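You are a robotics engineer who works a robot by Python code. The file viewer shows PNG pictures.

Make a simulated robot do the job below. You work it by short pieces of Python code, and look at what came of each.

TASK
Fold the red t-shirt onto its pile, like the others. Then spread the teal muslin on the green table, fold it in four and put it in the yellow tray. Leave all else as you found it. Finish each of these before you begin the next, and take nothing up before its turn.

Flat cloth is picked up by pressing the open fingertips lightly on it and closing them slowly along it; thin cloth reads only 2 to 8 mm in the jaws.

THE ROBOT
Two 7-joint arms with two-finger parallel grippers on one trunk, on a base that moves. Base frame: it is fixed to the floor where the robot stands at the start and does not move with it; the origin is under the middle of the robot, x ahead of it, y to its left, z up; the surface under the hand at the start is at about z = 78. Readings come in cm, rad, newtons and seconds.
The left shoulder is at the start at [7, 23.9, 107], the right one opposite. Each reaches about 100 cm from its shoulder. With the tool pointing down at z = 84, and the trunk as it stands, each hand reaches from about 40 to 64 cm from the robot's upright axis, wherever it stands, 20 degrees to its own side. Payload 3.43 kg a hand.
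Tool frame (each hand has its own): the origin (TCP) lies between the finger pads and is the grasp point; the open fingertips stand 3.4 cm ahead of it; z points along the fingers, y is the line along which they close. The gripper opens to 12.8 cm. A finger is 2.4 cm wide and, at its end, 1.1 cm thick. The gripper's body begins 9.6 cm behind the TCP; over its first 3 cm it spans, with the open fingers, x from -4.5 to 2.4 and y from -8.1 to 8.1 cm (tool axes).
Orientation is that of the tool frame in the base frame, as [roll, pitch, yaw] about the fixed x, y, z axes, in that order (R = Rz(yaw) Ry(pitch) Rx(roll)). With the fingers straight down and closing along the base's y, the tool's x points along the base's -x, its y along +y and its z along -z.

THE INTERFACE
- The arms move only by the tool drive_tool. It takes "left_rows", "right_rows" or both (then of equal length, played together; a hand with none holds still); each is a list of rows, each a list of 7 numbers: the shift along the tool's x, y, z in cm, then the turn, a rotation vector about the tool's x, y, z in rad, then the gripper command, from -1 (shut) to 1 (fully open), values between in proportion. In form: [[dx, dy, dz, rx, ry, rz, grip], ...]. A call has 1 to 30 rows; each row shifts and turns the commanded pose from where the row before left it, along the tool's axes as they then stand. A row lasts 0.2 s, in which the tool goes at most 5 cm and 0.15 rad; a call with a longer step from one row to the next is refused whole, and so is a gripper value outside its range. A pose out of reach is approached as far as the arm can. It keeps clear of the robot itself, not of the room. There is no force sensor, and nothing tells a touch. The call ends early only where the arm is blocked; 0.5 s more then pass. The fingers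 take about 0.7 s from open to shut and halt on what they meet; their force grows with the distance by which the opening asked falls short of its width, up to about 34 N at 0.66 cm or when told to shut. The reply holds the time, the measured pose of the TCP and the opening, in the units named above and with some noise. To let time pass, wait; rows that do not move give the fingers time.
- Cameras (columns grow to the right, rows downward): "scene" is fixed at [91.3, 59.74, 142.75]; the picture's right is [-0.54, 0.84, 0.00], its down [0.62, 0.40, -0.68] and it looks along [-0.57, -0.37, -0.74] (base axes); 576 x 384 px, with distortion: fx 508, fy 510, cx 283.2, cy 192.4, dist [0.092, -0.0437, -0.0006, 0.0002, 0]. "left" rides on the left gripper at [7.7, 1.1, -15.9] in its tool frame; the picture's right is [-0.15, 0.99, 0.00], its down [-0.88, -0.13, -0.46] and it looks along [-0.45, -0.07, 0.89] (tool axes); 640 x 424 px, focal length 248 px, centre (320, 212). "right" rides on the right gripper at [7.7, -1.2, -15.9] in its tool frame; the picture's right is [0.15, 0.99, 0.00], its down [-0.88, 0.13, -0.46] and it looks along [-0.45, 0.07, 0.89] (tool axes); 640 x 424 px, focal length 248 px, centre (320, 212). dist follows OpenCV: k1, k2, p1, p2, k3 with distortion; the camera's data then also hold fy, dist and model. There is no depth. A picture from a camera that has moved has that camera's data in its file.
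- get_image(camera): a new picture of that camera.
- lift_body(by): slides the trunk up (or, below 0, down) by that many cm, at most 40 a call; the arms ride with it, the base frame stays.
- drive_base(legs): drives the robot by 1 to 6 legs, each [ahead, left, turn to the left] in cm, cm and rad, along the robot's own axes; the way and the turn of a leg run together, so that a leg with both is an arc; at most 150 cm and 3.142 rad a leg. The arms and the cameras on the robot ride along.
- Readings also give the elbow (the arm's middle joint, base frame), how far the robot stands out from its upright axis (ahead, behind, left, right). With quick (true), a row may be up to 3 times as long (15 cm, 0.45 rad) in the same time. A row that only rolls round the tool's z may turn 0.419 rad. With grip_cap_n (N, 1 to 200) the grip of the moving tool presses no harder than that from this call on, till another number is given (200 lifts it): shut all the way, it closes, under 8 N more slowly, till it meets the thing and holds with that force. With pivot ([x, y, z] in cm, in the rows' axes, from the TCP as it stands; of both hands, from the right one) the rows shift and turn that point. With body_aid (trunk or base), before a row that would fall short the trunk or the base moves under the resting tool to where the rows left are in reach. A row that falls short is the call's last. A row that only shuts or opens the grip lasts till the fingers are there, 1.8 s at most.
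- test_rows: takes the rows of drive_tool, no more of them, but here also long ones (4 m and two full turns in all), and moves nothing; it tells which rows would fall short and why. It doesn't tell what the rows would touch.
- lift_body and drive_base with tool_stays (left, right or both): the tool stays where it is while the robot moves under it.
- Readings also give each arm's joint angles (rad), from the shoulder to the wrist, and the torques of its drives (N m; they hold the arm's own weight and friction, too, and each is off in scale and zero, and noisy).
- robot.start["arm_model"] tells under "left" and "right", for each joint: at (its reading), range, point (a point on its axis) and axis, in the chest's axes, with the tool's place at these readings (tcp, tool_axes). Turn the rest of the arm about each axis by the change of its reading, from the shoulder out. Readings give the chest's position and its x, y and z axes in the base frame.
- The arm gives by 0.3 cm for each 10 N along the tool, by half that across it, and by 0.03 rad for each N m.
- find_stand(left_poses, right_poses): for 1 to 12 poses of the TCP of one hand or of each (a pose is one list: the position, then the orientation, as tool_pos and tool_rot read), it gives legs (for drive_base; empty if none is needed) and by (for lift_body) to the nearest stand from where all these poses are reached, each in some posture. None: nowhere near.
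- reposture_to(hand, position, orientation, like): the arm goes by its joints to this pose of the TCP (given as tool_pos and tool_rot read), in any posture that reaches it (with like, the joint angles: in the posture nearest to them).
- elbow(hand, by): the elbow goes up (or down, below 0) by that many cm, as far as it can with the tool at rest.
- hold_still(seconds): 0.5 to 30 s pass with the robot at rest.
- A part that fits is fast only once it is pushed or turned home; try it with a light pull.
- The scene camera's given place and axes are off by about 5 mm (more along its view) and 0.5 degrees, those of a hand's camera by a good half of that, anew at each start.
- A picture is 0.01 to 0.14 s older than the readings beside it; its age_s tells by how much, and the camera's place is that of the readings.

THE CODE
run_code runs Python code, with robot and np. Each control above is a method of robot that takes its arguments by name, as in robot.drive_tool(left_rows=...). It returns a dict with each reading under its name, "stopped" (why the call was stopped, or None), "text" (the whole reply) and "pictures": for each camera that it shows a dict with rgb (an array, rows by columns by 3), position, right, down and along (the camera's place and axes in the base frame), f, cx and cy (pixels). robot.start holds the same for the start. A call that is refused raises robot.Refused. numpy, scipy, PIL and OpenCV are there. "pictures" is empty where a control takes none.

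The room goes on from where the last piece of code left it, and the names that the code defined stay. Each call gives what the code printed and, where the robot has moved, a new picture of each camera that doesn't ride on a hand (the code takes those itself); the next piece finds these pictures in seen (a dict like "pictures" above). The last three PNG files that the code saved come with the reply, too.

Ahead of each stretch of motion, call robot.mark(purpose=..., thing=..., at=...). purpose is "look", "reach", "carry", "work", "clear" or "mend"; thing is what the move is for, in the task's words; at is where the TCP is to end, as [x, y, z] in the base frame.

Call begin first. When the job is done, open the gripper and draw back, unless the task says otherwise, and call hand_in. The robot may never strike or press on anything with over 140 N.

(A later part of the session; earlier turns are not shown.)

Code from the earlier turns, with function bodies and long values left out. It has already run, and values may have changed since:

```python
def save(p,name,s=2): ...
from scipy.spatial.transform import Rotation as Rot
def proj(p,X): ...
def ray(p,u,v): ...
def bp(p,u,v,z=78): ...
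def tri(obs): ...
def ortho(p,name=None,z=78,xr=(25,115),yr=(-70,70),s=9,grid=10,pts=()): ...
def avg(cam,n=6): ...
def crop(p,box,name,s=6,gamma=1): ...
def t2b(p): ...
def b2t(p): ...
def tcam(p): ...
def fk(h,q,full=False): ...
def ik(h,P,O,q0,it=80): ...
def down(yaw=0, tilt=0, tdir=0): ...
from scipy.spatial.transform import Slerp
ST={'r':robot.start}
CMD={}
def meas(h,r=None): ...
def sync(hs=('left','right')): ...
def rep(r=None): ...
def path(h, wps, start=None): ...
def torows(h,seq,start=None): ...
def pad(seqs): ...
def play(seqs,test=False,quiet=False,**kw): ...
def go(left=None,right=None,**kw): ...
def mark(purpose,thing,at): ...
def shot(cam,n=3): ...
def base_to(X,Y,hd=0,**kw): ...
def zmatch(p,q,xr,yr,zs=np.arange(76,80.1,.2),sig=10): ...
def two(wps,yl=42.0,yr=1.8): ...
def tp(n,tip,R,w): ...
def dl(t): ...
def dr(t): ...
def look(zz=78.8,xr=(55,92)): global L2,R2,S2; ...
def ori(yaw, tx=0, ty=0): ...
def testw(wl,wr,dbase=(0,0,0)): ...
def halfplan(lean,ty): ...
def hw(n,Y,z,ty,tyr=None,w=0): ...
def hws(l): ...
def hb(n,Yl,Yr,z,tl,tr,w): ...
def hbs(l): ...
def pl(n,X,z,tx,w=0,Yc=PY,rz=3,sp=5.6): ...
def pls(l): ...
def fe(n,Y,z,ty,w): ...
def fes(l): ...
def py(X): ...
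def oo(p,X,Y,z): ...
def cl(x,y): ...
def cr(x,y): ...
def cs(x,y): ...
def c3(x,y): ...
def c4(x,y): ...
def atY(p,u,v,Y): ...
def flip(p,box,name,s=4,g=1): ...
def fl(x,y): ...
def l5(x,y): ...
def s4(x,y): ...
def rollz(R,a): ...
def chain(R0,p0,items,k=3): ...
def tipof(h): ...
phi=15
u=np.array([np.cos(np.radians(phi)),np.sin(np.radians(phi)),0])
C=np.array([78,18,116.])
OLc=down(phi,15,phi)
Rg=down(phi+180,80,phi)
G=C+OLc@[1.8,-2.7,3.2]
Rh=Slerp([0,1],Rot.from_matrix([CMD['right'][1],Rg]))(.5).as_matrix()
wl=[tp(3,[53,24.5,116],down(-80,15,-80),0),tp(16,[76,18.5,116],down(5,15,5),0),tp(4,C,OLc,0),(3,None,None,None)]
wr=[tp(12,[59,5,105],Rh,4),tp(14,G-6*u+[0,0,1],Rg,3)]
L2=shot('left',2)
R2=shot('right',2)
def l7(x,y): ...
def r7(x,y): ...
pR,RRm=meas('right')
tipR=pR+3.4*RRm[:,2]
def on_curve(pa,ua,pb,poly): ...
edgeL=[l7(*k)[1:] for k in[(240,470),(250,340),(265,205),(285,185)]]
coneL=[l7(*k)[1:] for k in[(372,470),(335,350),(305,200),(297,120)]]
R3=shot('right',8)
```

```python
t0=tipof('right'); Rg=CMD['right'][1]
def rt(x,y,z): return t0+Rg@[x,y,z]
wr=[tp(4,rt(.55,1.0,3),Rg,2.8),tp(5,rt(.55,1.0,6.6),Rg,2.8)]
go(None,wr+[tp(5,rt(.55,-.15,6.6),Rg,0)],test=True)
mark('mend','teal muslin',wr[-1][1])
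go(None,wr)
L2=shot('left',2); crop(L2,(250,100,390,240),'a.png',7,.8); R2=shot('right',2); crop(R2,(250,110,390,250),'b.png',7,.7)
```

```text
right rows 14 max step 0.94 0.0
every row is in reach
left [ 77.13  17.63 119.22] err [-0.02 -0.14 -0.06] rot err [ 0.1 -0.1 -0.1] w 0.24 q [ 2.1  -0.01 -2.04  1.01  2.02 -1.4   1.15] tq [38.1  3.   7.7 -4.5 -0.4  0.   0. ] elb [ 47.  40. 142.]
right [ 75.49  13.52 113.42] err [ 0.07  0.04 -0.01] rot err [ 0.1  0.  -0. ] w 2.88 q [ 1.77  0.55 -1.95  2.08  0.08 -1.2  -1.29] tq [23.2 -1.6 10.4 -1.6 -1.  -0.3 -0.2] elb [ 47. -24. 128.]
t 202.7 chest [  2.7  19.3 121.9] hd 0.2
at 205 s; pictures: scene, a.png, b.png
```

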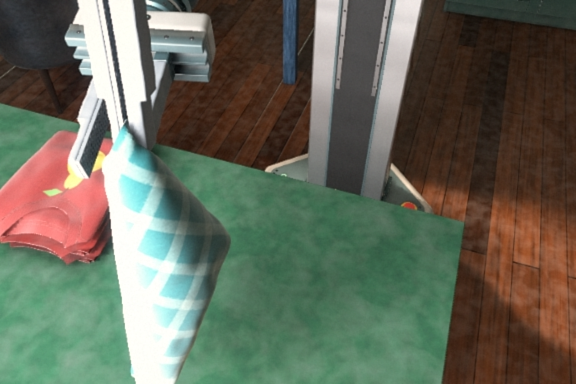

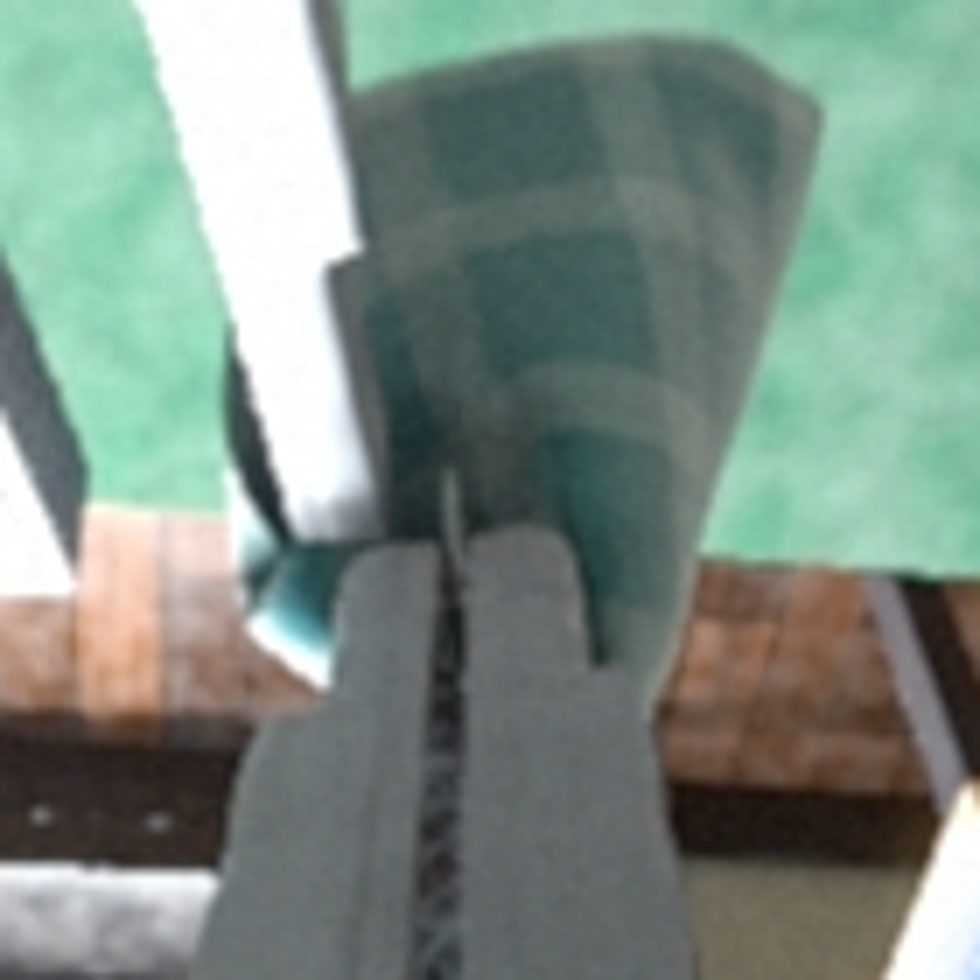

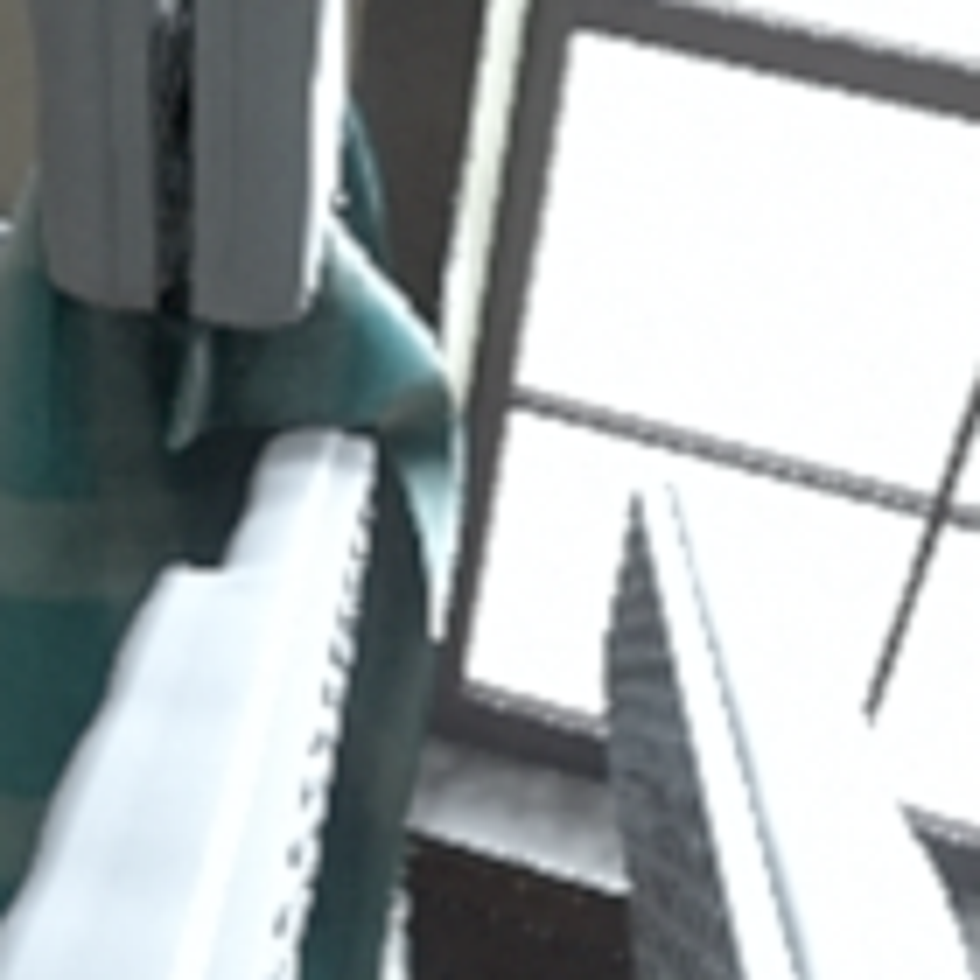

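```python
go(None,[tp(6,rt(.45,-.05,6.7),Rg,0),(2,None,None,0)])
L2=shot('left',2); crop(L2,(250,100,390,240),'a.png',7,.8); R2=shot('right',2); crop(R2,(250,110,390,250),'b.png',7,.7)
```

```text
left [ 77.15  17.64 119.21] err [-0.   -0.13 -0.07] rot err [ 0.1 -0.1 -0.1] w 0.24 q [ 2.1  -0.01 -2.04  1.01  2.02 -1.4   1.15] tq [38.2  2.8  7.9 -4.6 -0.4  0.   0. ] elb [ 47.  40. 142.]
right [ 75.23  14.54 113.25] err [ 0.01  0.03 -0.06] rot err [-0.1  0.1  0.1] w 0.16 q [ 1.76  0.52 -1.94  2.07  0.09 -1.22 -1.3 ] tq [23.6 -0.2 10.5 -1.6 -1.  -0.3 -0.1] elb [ 47. -23. 128.]
t 207.1 chest [  2.7  19.4 121.9] hd 0.2
at 208 s; pictures: scene, a.png, b.png
```

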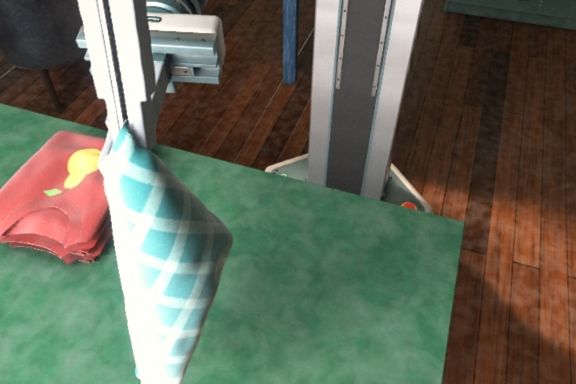

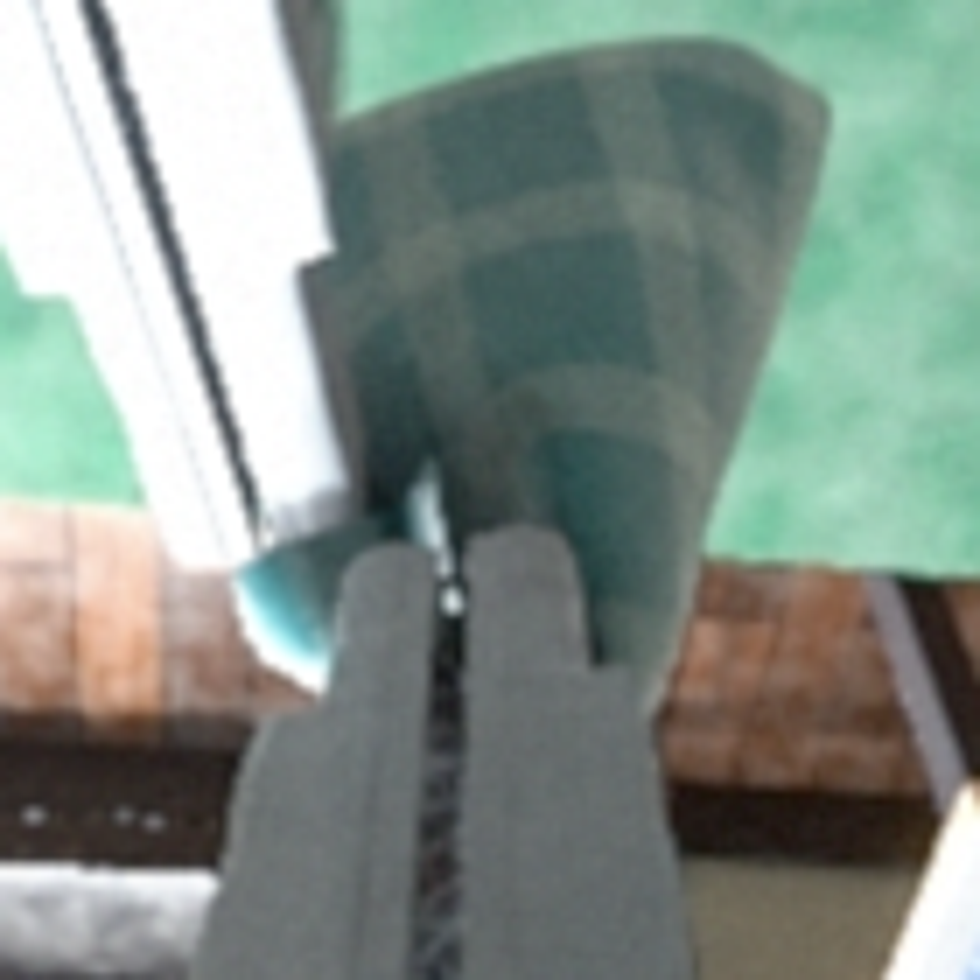

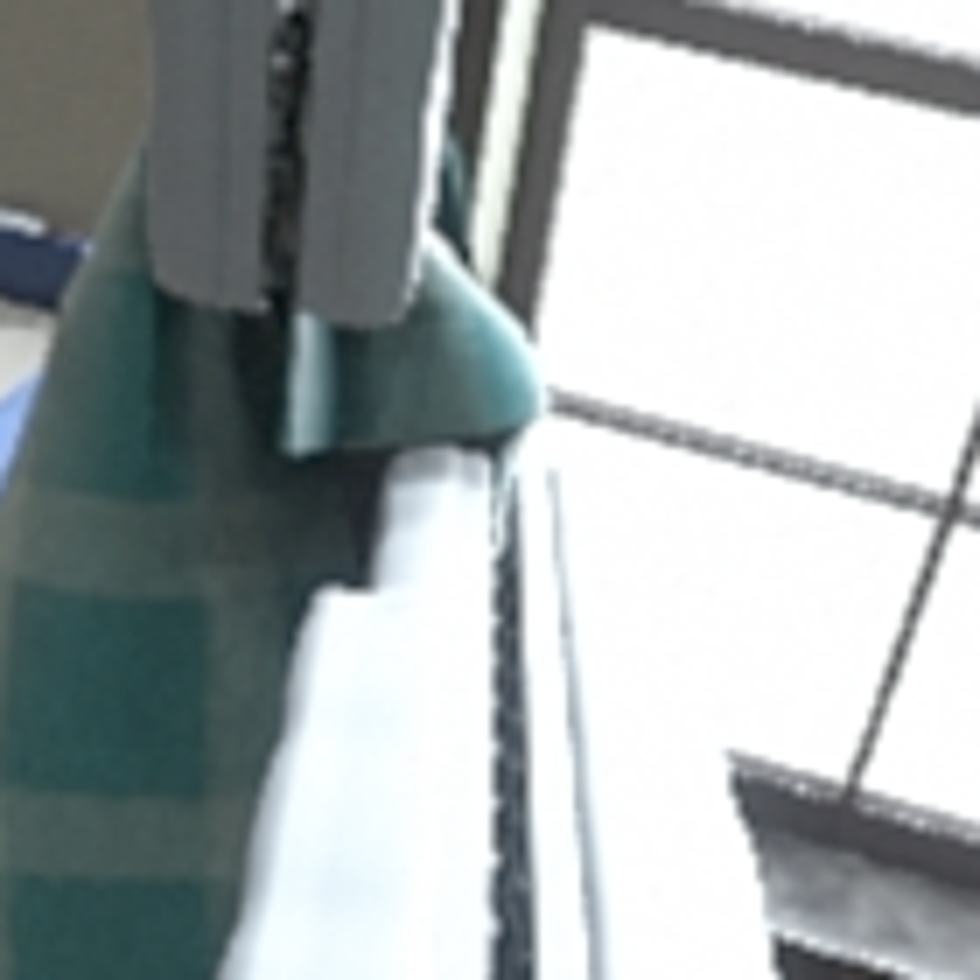

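```python
go([(3,None,None,0)],grip_cap_n=2)
t1=tipof('right')
go(None,[tp(9,t1+[0,-3,-3.5],Rg,0)])
go([(2,None,None,0)],grip_cap_n=200)
L2=shot('left',1); crop(L2,(220,80,400,260),'a.png',5,.8); R2=shot('right',1); crop(R2,(220,80,400,260),'b.png',5,.7); S2=shot('scene',1); crop(S2,(20,60,280,384),'c.png',3,1.5)
```

```text
left [ 77.2   17.59 119.2 ] err [ 0.05 -0.18 -0.08] rot err [ 0.2  0.  -0. ] w 0.32 q [ 2.1  -0.01 -2.04  1.    2.02 -1.4   1.15] tq [37.9  2.2  7.7 -4.4 -0.4  0.1  0. ] elb [ 47.  40. 142.]
right [ 75.24  14.53 113.25] err [ 0.01  0.02 -0.06] rot err [-0.1  0.1  0.1] w 0.16 q [ 1.76  0.52 -1.94  2.07  0.09 -1.22 -1.3 ] tq [24.  -1.2 11.  -1.9 -1.  -0.4 -0.2] elb [ 47. -23. 128.]
t 208.5 chest [  2.7  19.4 121.9] hd 0.2
left [ 77.17  17.59 119.3 ] err [ 0.02 -0.18  0.02] rot err [ 0.2  0.  -0. ] w 0.24 q [ 2.1  -0.01 -2.04  1.    2.02 -1.4   1.15] tq [37.1  2.2  7.6 -4.9 -0.4  0.1  0. ] elb [ 47.  40. 142.]
right [ 75.24  11.57 109.72] err [ 0.01  0.06 -0.09] rot err [-0.1  0.1  0.1] w 0.16 q [ 1.71  0.58 -1.99  2.08 -0.01 -1.19 -1.26] tq [22.9 -1.2 10.8 -1.2 -0.9 -0.4 -0.2] elb [ 46. -26. 126.]
t 211.3 chest [  2.7  19.3 121.8] hd 0.2
left [ 77.17  17.61 119.27] err [ 0.02 -0.16 -0.01] rot err [ 0.2  0.2 -0. ] w 0.2 q [ 2.1  -0.01 -2.04  1.    2.02 -1.4   1.15] tq [37.7  2.6  7.6 -4.8 -0.3 -0.1  0. ] elb [ 47.  40. 142.]
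right [ 75.25  11.59 109.74] err [ 0.03  0.07 -0.07] rot err [-0.1  0.1  0.1] w 0.16 q [ 1.72  0.58 -1.98  2.08 -0.01 -1.19 -1.26] tq [23.7 -1.2 10.7 -0.6 -0.9 -0.4 -0.1] elb [ 46. -26. 126.]
t 212.1 chest [  2.7  19.3 121.8] hd 0.2
at 213 s; pictures: scene, a.png, b.png, c.png
```

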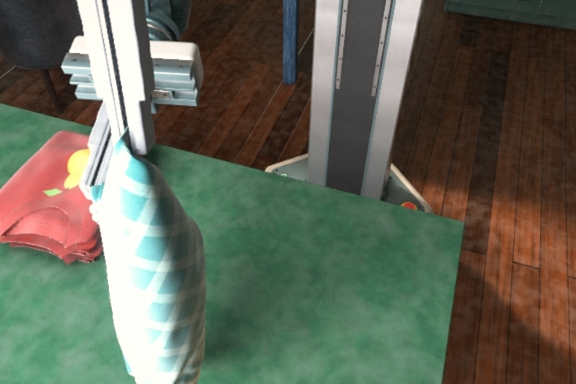

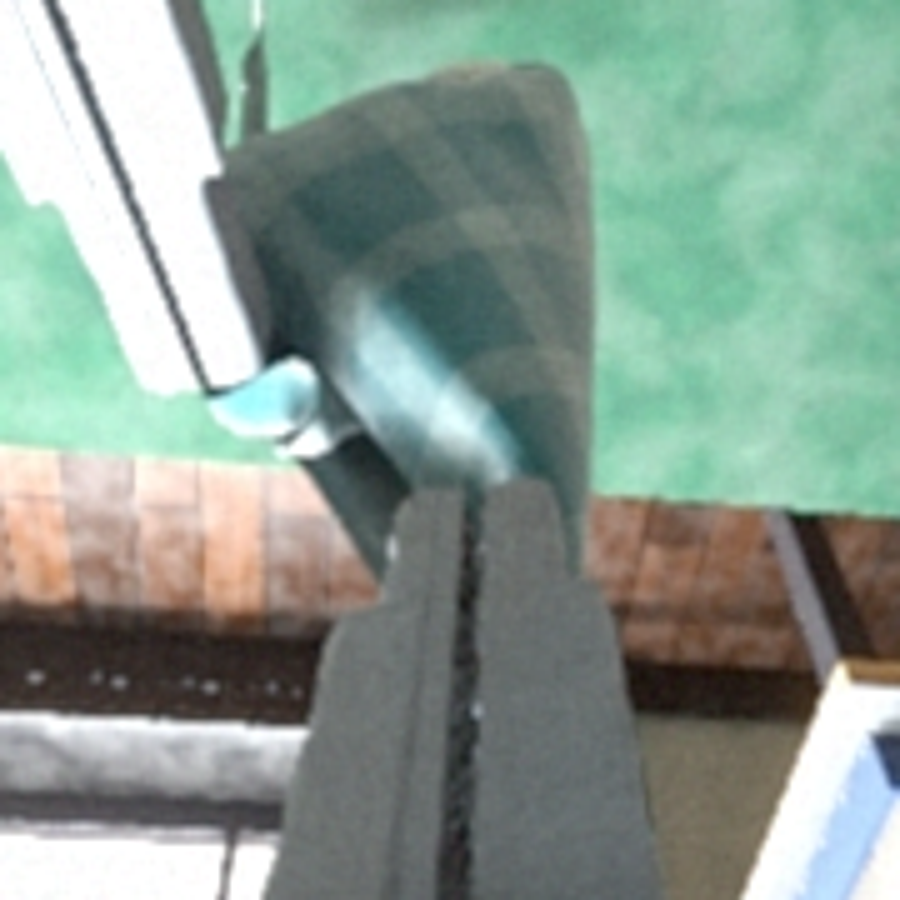

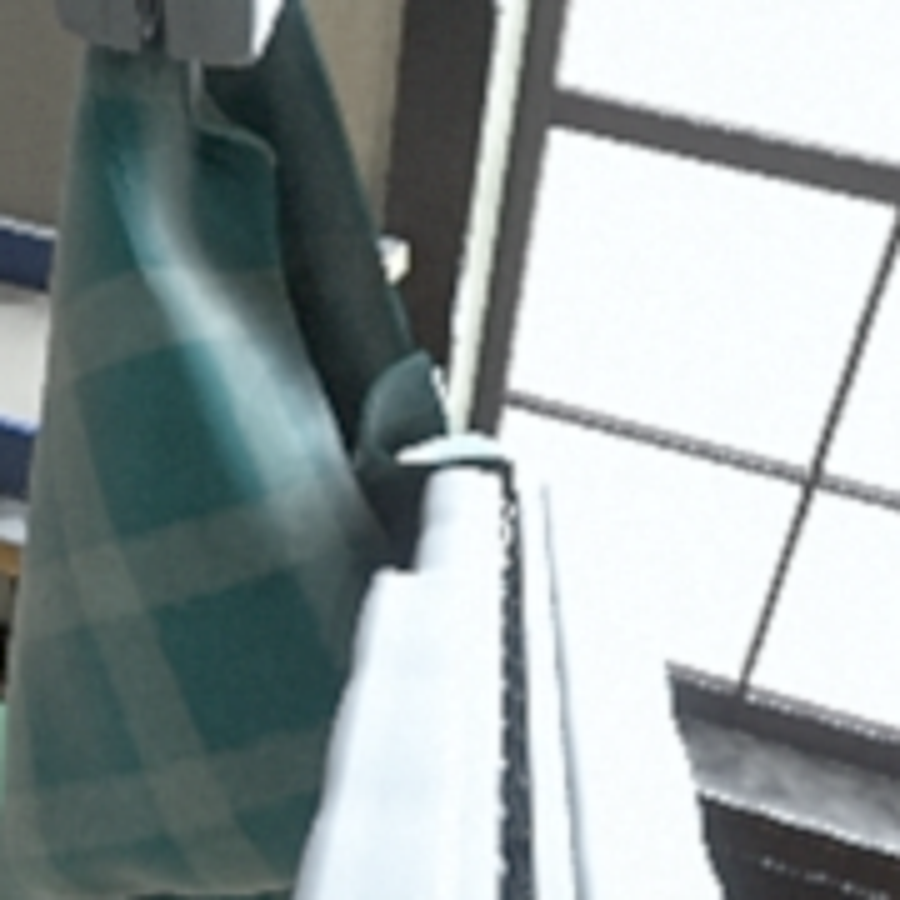

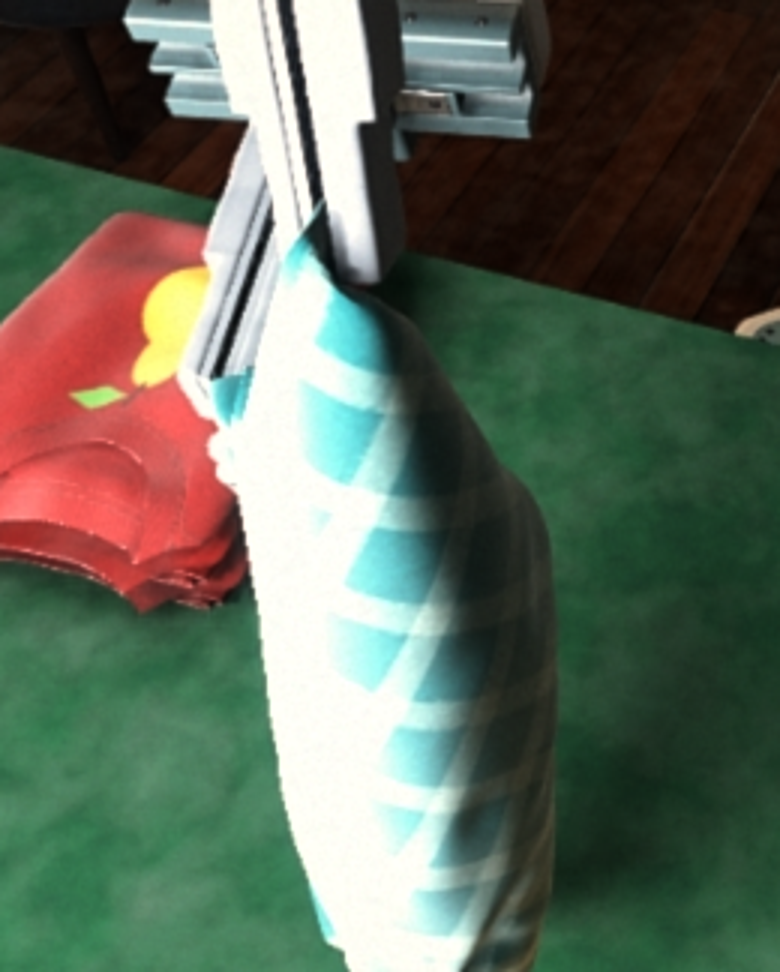

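```python
wl=[tp(6,[78.5,24,116],ori(35,12,-10),0),tp(12,[79,33,114.5],ori(80,10,-42),0)]
Rf=ori(90,25,0); Rh=Slerp([0,1],Rot.from_matrix([Rg,Rf]))(1/3).as_matrix()
wr=[tp(6,[78.6,12,111],Rh,0),tp(12,[79,13,114.5],Rf,0)]
go(wl,wr,test=True)
mark('work','teal muslin',wl[-1][1])
go(wl,wr)
L2=shot('left',1); crop(L2,(180,40,460,290),'a.png',4,.8); R2=shot('right',1); crop(R2,(180,40,460,290),'b.png',4,.8); S2=shot('scene',1); crop(S2,(20,60,420,384),'c.png',3,1.5)
```

```text
left rows 18 max step 1.21 0.087
right rows 18 max step 0.5 0.108
every row is in reach
left [ 78.39  35.3  116.93] err [-0.02  0.06 -0.06] rot err [-0.1  0.2 -0.2] w 0.2 q [ 1.95  0.62 -1.93  1.24  2.48 -1.03  1.85] tq [38.2 -2.9 11.7 -2.2  0.7  0.6  0.1] elb [ 44.  66. 134.]
right [ 77.57  13.04 117.56] err [ 0.01  0.04 -0.02] rot err [ 0.1 -0.2  0.2] w 0.16 q [ 1.68  0.3  -1.26  1.41  1.23 -1.71 -0.54] tq [26.9  0.3 10.1 -0.5 -0.3  0.3 -0.2] elb [ 50. -14. 128.]
t 218.1 chest [  2.7  19.5 121.9] hd 0.2
at 219 s; pictures: scene, a.png, b.png, c.png
```

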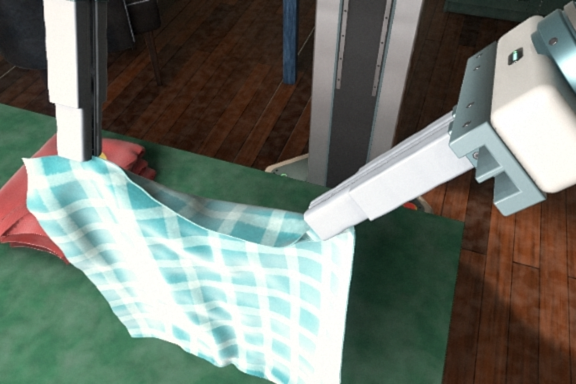

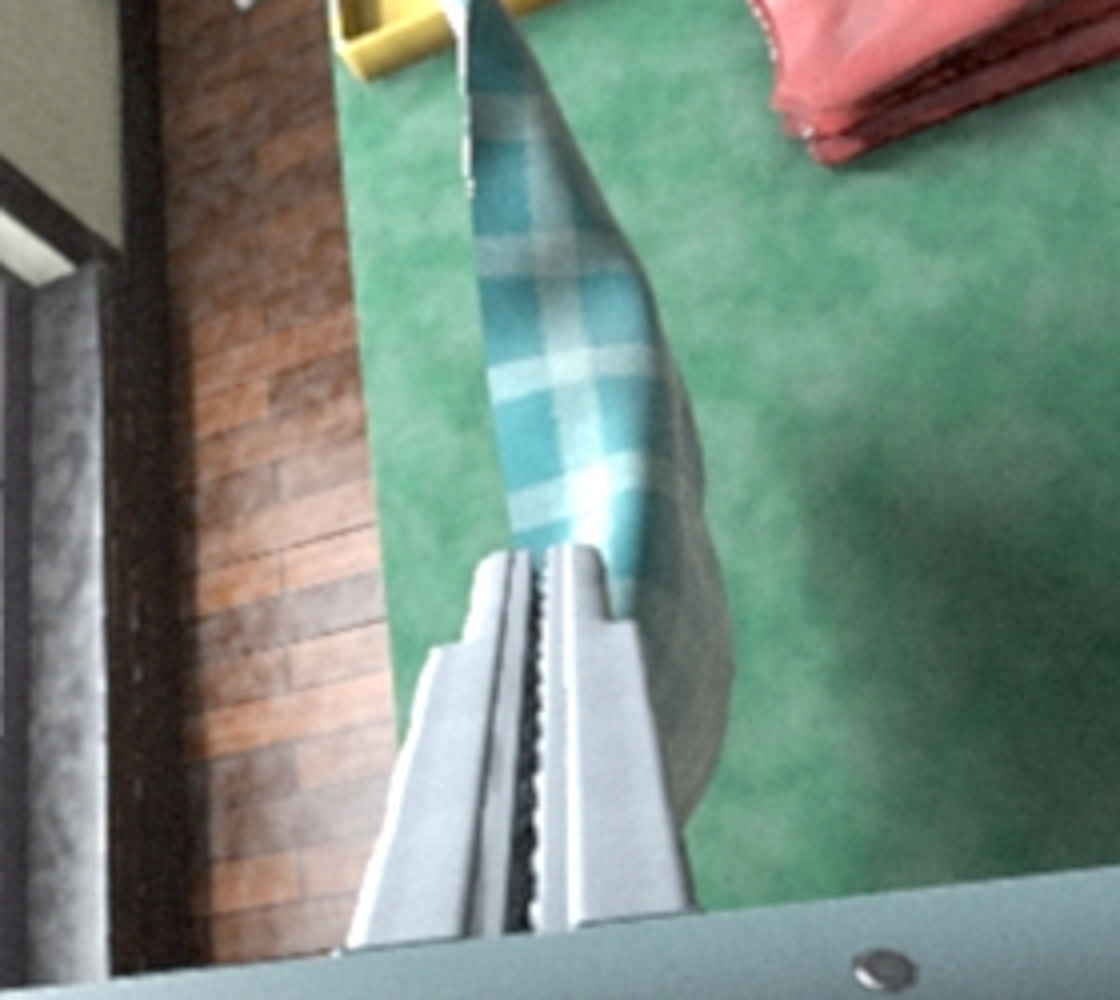

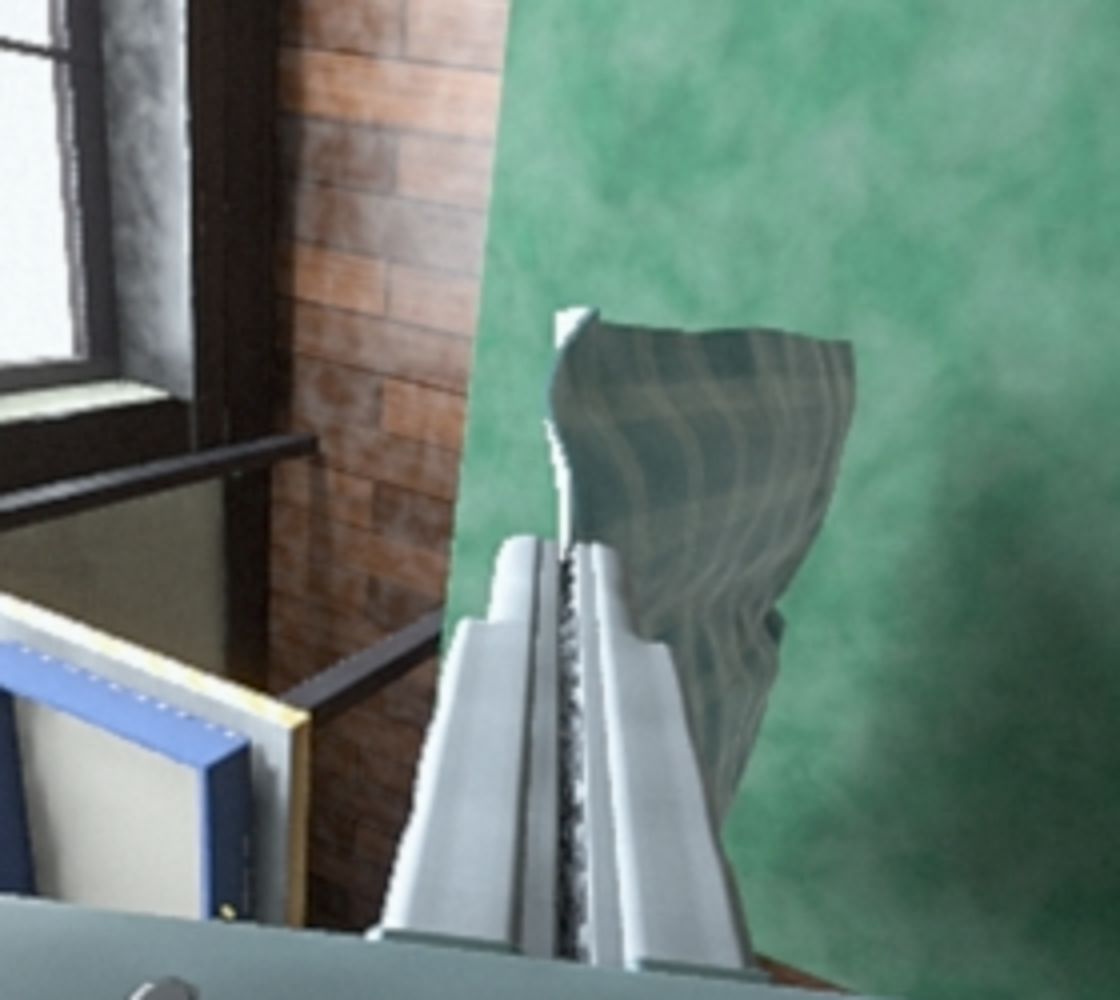

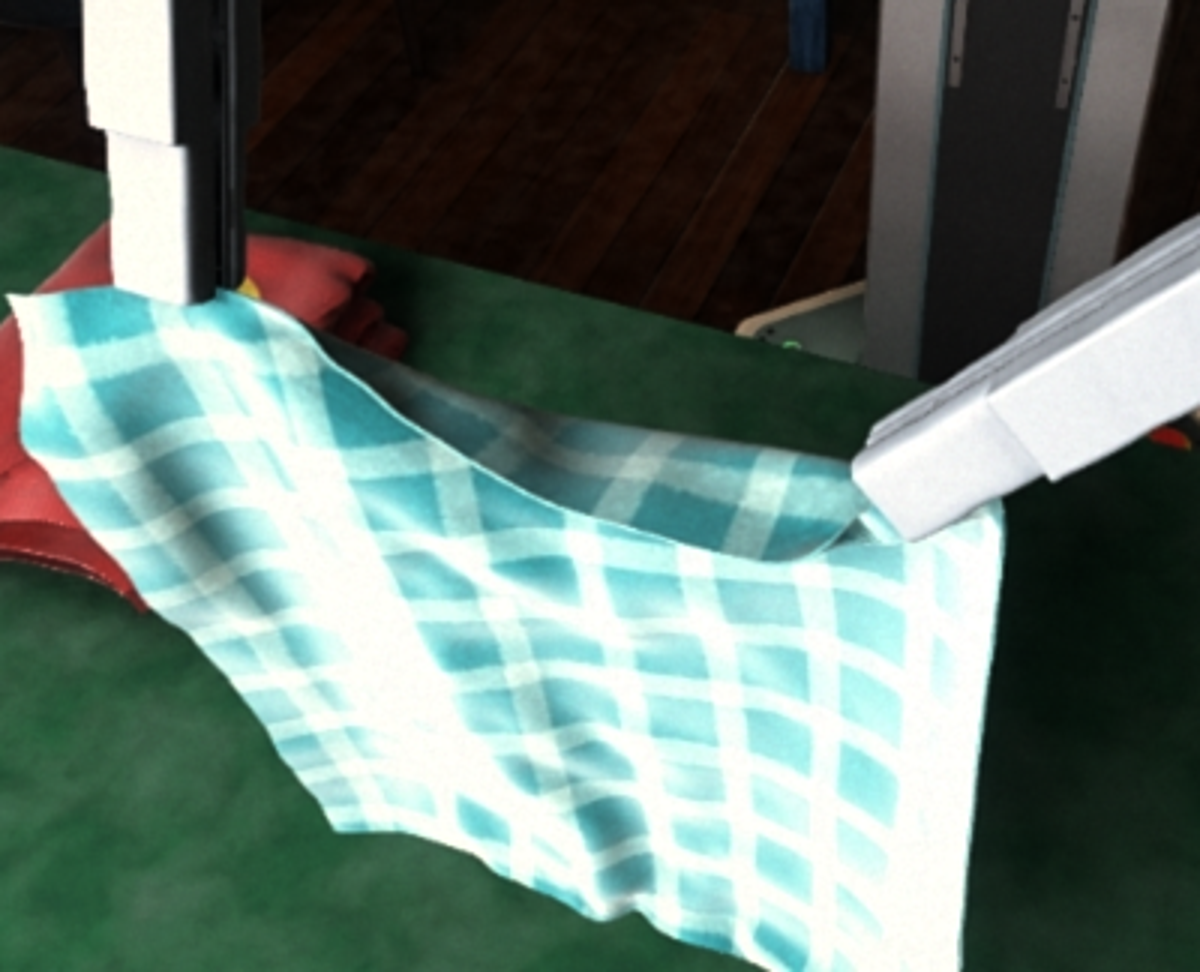

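```python
OLs=ori(85,18,-42); ORs=ori(90,25,0)
mark('carry','teal muslin',[83,37,114])
go([tp(8,[84,35,111.5],OLs,0)],[tp(8,[84,12.4,111.5],ORs,0)])
L2=shot('left',1); crop(L2,(180,0,460,290),'a.png',3,.8); R2=shot('right',1); crop(R2,(180,40,460,290),'b.png',3,.8); S2=shot('scene',1); crop(S2,(0,100,420,384),'c.png',3,1.5)
```

```text
left [ 82.95  37.14 113.83] err [ 0.   -0.03 -0.07] rot err [-0.2  0.3  0.1] w 0.2 q [ 1.89  0.62 -1.94  1.19  2.42 -0.89  1.91] tq [37.7 -1.4 10.6 -3.2 -0.2  0.6  0. ] elb [ 44.  66. 132.]
right [ 82.56  12.58 114.58] err [-0.    0.18 -0.  ] rot err [ 0.3 -0.1  0.4] w 0.16 q [ 1.65  0.26 -1.28  1.23  1.18 -1.61 -0.67] tq [28.9  2.8  9.2 -1.  -1.  -0.3 -0.2] elb [ 51. -12. 126.]
t 221.0 chest [  2.7  19.6 121.9] hd 0.2
at 223 s; pictures: scene, a.png, b.png, c.png
```

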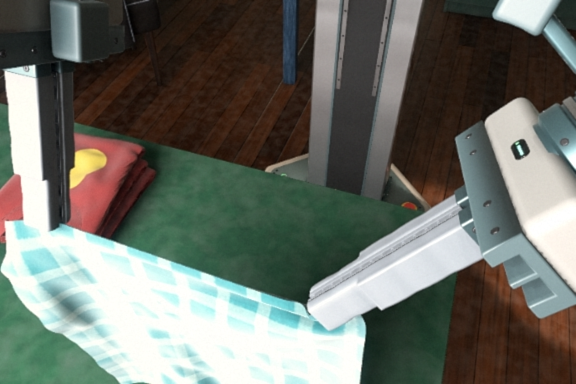

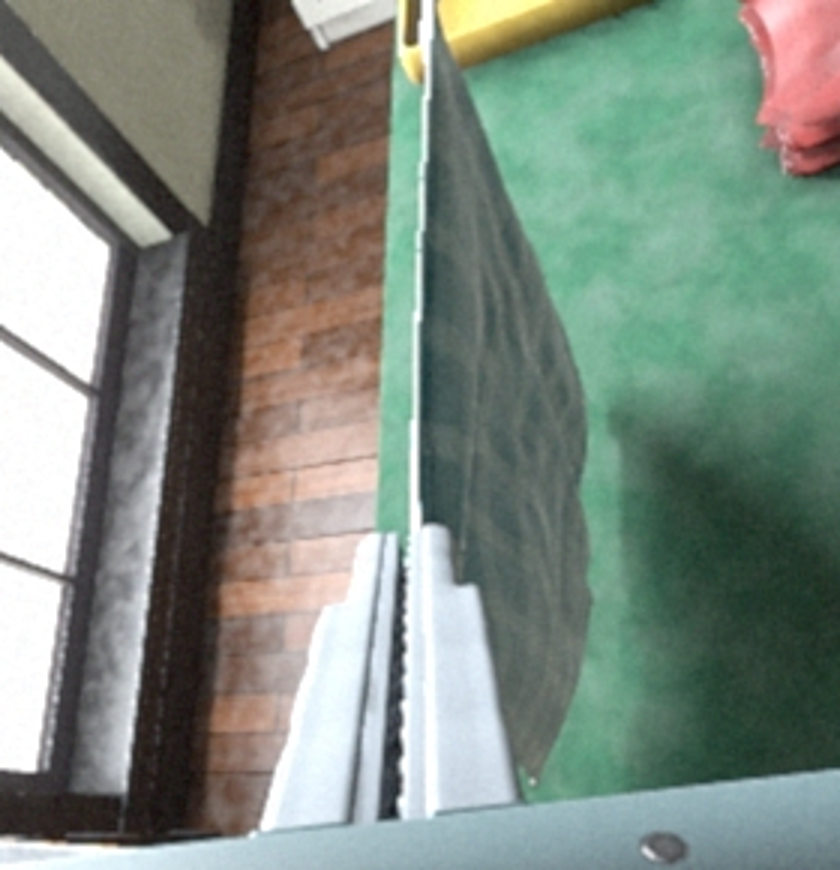

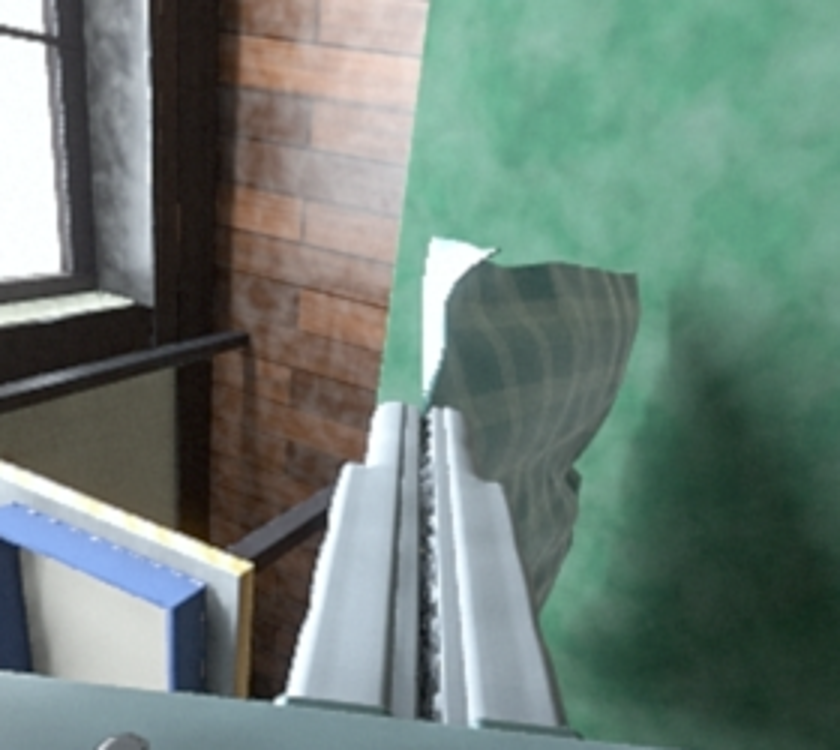

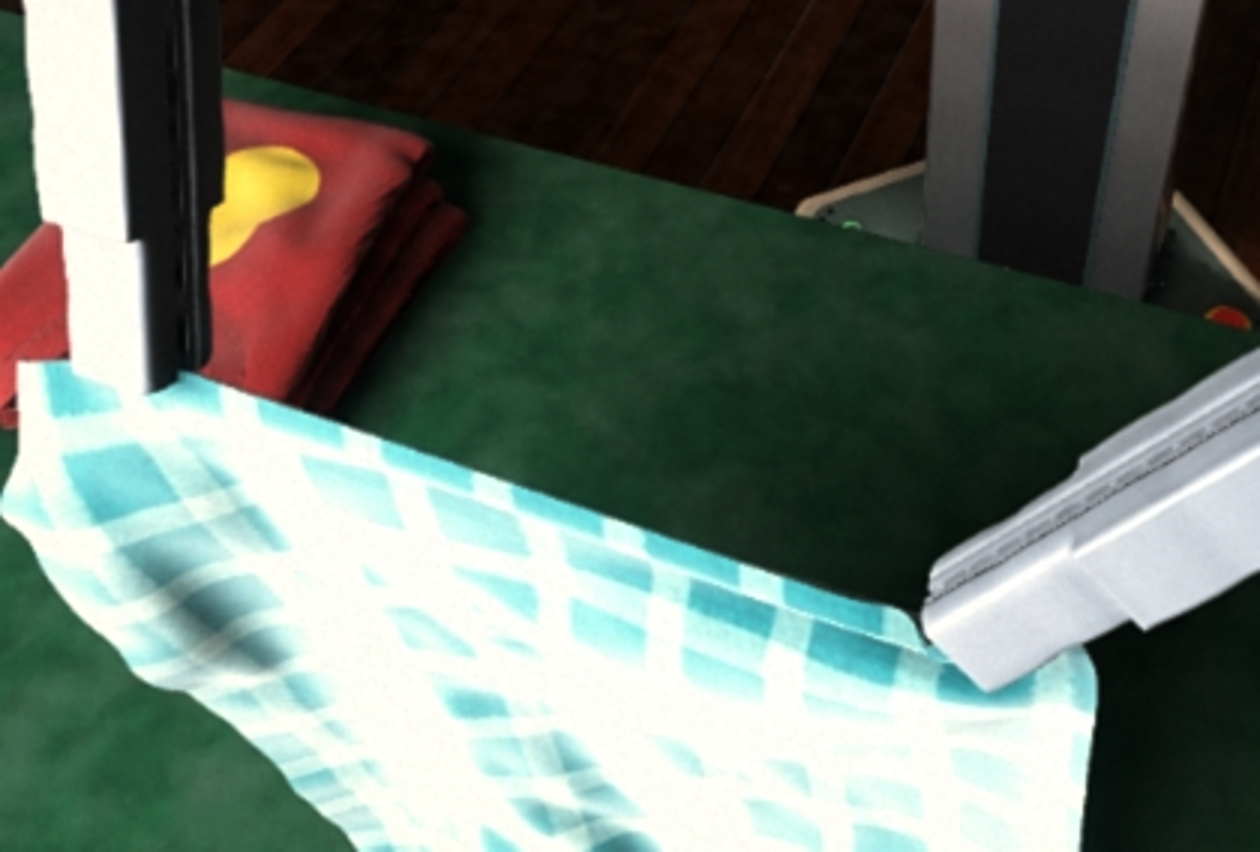

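```python
def ry(a): return Rot.from_euler('y',np.radians(-a)).as_matrix()
def ld(n,X,z,al,ar,w=0): return tp(n,[X,34.6,z+.3],ry(al)@ori(88,0,-42),w),tp(n,[X,12.8,z],ori(90,ar,0),w)
def lds(l):
    a=[ld(*k) for k in l]; return [i[0] for i in a],[i[1] for i in a]
lay=[(4,83,108.3,22,27),(4,78,104.3,23,29),(4,71,97.8,25,32),(4,63.5,90.3,27,36),(4,57,83.8,29,40),(4,53,79.6,30,43)]
go(*lds(lay),test=True)
mark('carry','teal muslin',[51.7,36.9,82])
go(*lds(lay))
S2=shot('scene',2); ortho(S2,'a.png',z=78.2,xr=(42,92),yr=(-3,50),s=18,grid=5)
L2=shot('left',1); crop(L2,(100,0,460,290),'b.png',3,1.2); R2=shot('right',1); crop(R2,(100,40,460,290),'c.png',3,1.2)
```

```text
left rows 24 max step 2.74 0.052
right rows 24 max step 2.78 0.017
every row is in reach
left [51.65 36.77 82.1 ] err [-0.08 -0.1   0.01] rot err [-0.1  0.3 -0.1] w 0.2 q [ 1.07  1.1  -1.73  2.16  0.76 -0.36  2.71] tq [19.5  5.1 10.5  4.2 -0.3  1.   0. ] elb [ 28.  80. 111.]
right [50.68 12.97 82.1 ] err [-0.    0.17  0.01] rot err [-0.  -0.1 -0. ] w 0.16 q [ 1.04  0.44 -1.79  2.31  0.19 -1.82  0.25] tq [17.8  0.5  7.7  3.6 -0.7 -0.2 -0.2] elb [ 43. -20. 101.]
t 229.3 chest [  2.5  19.6 121.9] hd 0.2
at 229 s; pictures: scene, a.png, b.png, c.png
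```

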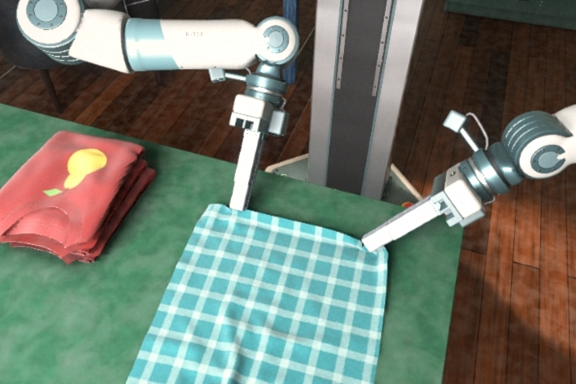

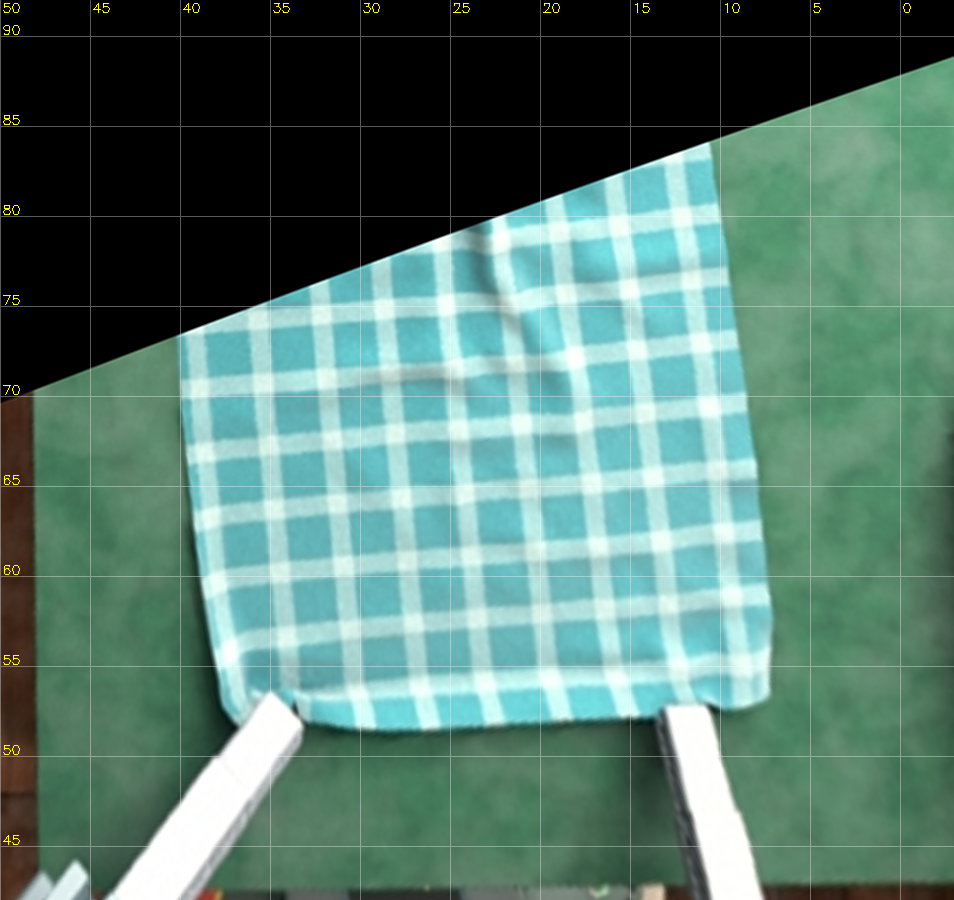

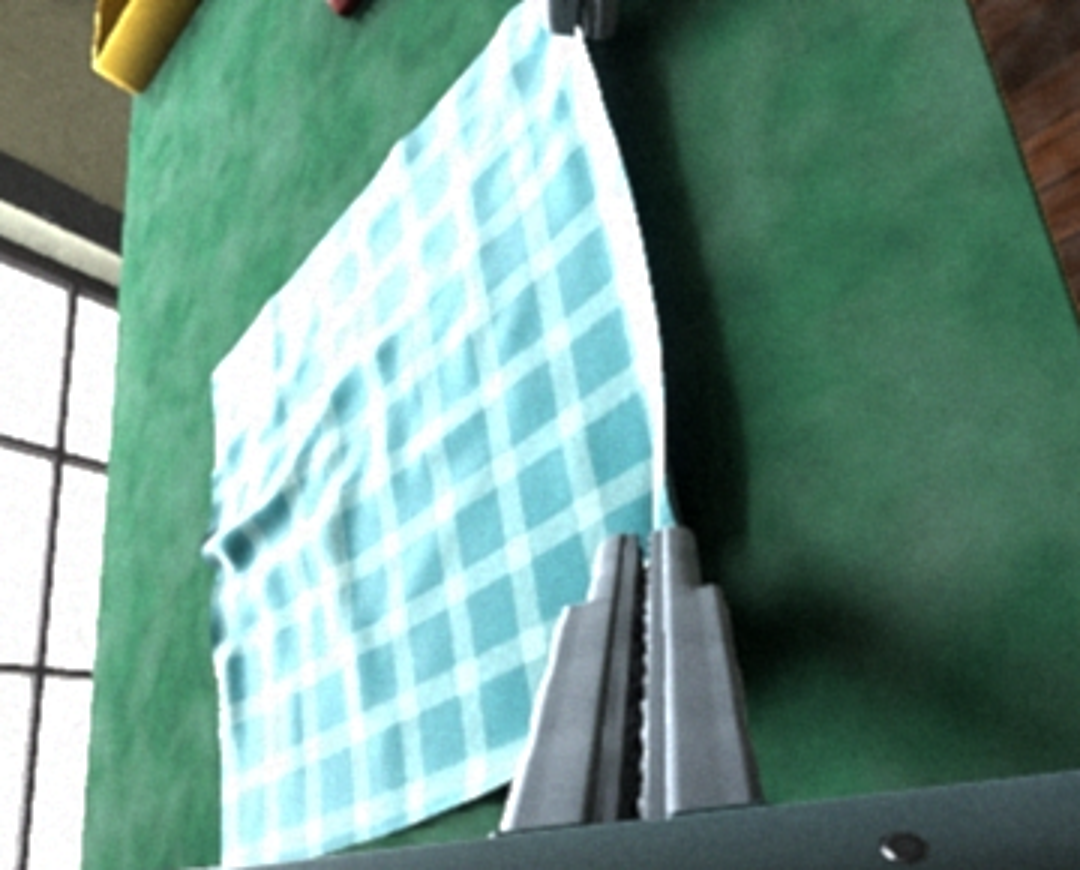

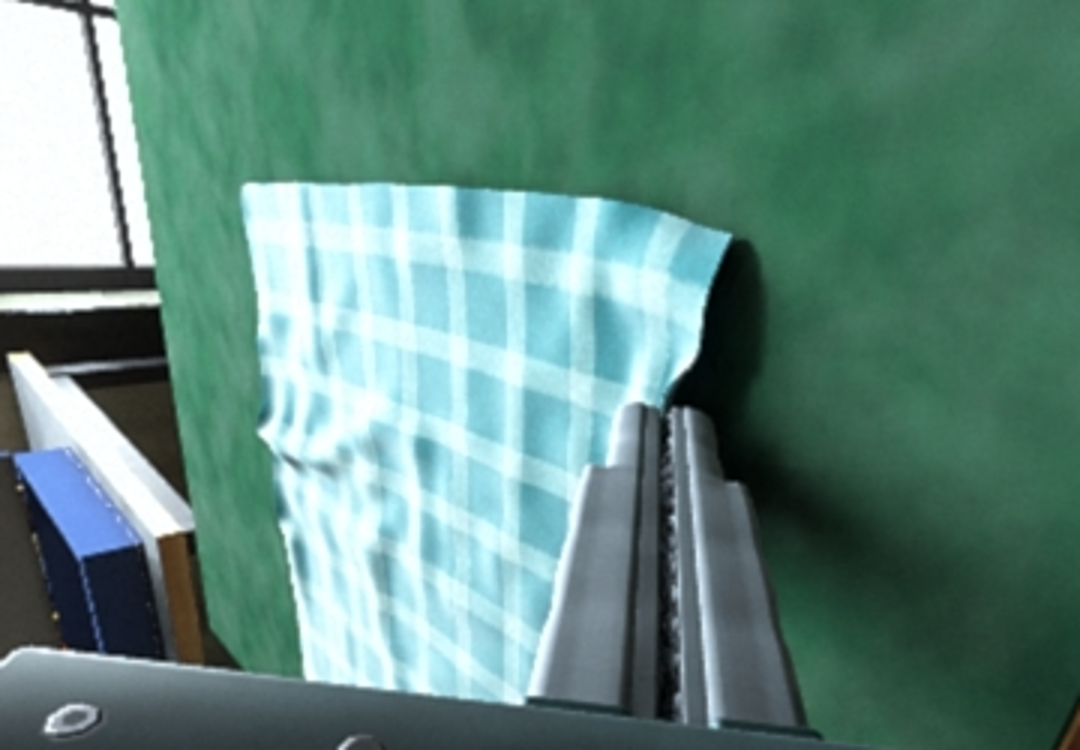

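```python
OL=CMD['left'][1];OR=CMD['right'][1]
wl=[tp(3,[53.4,34.8,80.1],OL,2.4),tp(5,[50.3,38,80.6],OL,2.6),tp(4,[50,39,86],OL,3)]
wr=[tp(3,[53.4,12.8,80.0],OR,2.4),tp(5,[50,12.8,80.3],OR,2.6),tp(4,[49.8,12.5,86],OR,3)]
go(wl,wr,test=True)
mark('clear','teal muslin',wl[-1][1])
go(wl,wr)
ST['r']=robot.hold_still(seconds=1.5)
S2=shot('scene',2); ortho(S2,'a.png',z=78.2,xr=(42,92),yr=(-3,50),s=18,grid=5)
for yl in(90,-90,0):
  for dB in[(0,0,0),(0,0,-14),(4,0,-14)]:
    ch=chain(CMD['left'][1],tipof('left'),[([70,40,95],ori(yl),4),([80,40,78],ori(yl),4),([66,39,92],ori(yl,15),4),([54,37,80],ori(yl,40),4)],2)
    cr_=chain(CMD['right'][1],tipof('right'),[([70,12,95],ori(90),4),([82,12,78],ori(90),4),([68,11,92],ori(90,15),4),([56,9,80],ori(90,40),4)],2)
    print(yl,dB,testw(ch,cr_,dbase=np.array(dB))[:250])
```

```text
left rows 12 max step 1.88 0.0
right rows 12 max step 2.01 0.0
every row is in reach
left [48.67 41.19 88.17] err [-0.07 -0.08 -0.02] rot err [-0.1  0.2  0.2] w 3.04 q [ 1.24  1.28 -1.81  2.3   1.   -0.36  2.53] tq [16.6  4.5  9.7  3.3 -0.1  1.2 -0.1] elb [ 23.  84. 116.]
right [47.48 12.56 88.45] err [ 0.    0.06 -0.04] rot err [ 0.  -0.2  0.1] w 2.96 q [ 1.1   0.4  -1.74  2.48  0.3  -2.02  0.3 ] tq [17.2  1.2  7.4  3.6 -0.6 -0.2 -0.2] elb [ 45. -18. 103.]
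t 232.4 chest [  2.5  19.6 121.9] hd 0.2
90 (0, 0, 0) every row is in reach
90 (0, 0, -14) left hand would fall short: row 8 (row 8: joint 4, 7 at its end (1 is at the shoulder); short by 2.4 cm and 0.052 rad; the last pose is in reach with the trunk moved by 10.0 cm; with body_aid the robot looks for a place from which the rows are in rea
90 (4, 0, -14) left hand would fall short: row 8 (row 8: joint 4, 6, 7 at its end (1 is at the shoulder); short by 6.1 cm and 0.14 rad; the last pose is in reach with the trunk moved by 15.0 cm; with body_aid the robot looks for a place from which the rows are in r
-90 (0, 0, 0) every row is in reach
-90 (0, 0, -14) left hand would fall short: row 8 (row 8: joint 4 at its end (1 is at the shoulder); short by 2.3 cm and 0.052 rad; the last pose is in reach with the trunk moved by 10.0 cm; with body_aid the robot looks for a place from which the rows are in reach)
-90 (4, 0, -14) left hand would fall short: row 8 (row 8: joint 4 at its end (1 is at the shoulder); short by 6.1 cm and 0.14 rad; the last pose is in reach with the trunk moved by 15.0 cm; with body_aid the robot looks for a place from which the rows are in reach)

0 (0, 0, 0) every row is in reach
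0 (0, 0, -14) left hand would fall short: row 8 (row 8: joint 4 at its end (1 is at the shoulder); short by 2.3 cm and 0.052 rad; the last pose is in reach with the trunk moved by 10.0 cm; with body_aid the robot looks for a place from which the rows are in reach)
0 (4, 0, -14) left hand would fall short: row 8 (row 8: joint 4 at its end (1 is at the shoulder); short by 6.1 cm and 0.14 rad; the last pose is in reach with the trunk moved by 15.0 cm; with body_aid the robot looks for a place from which the rows are in reach)
at 234 s; pictures: scene, a.png
```

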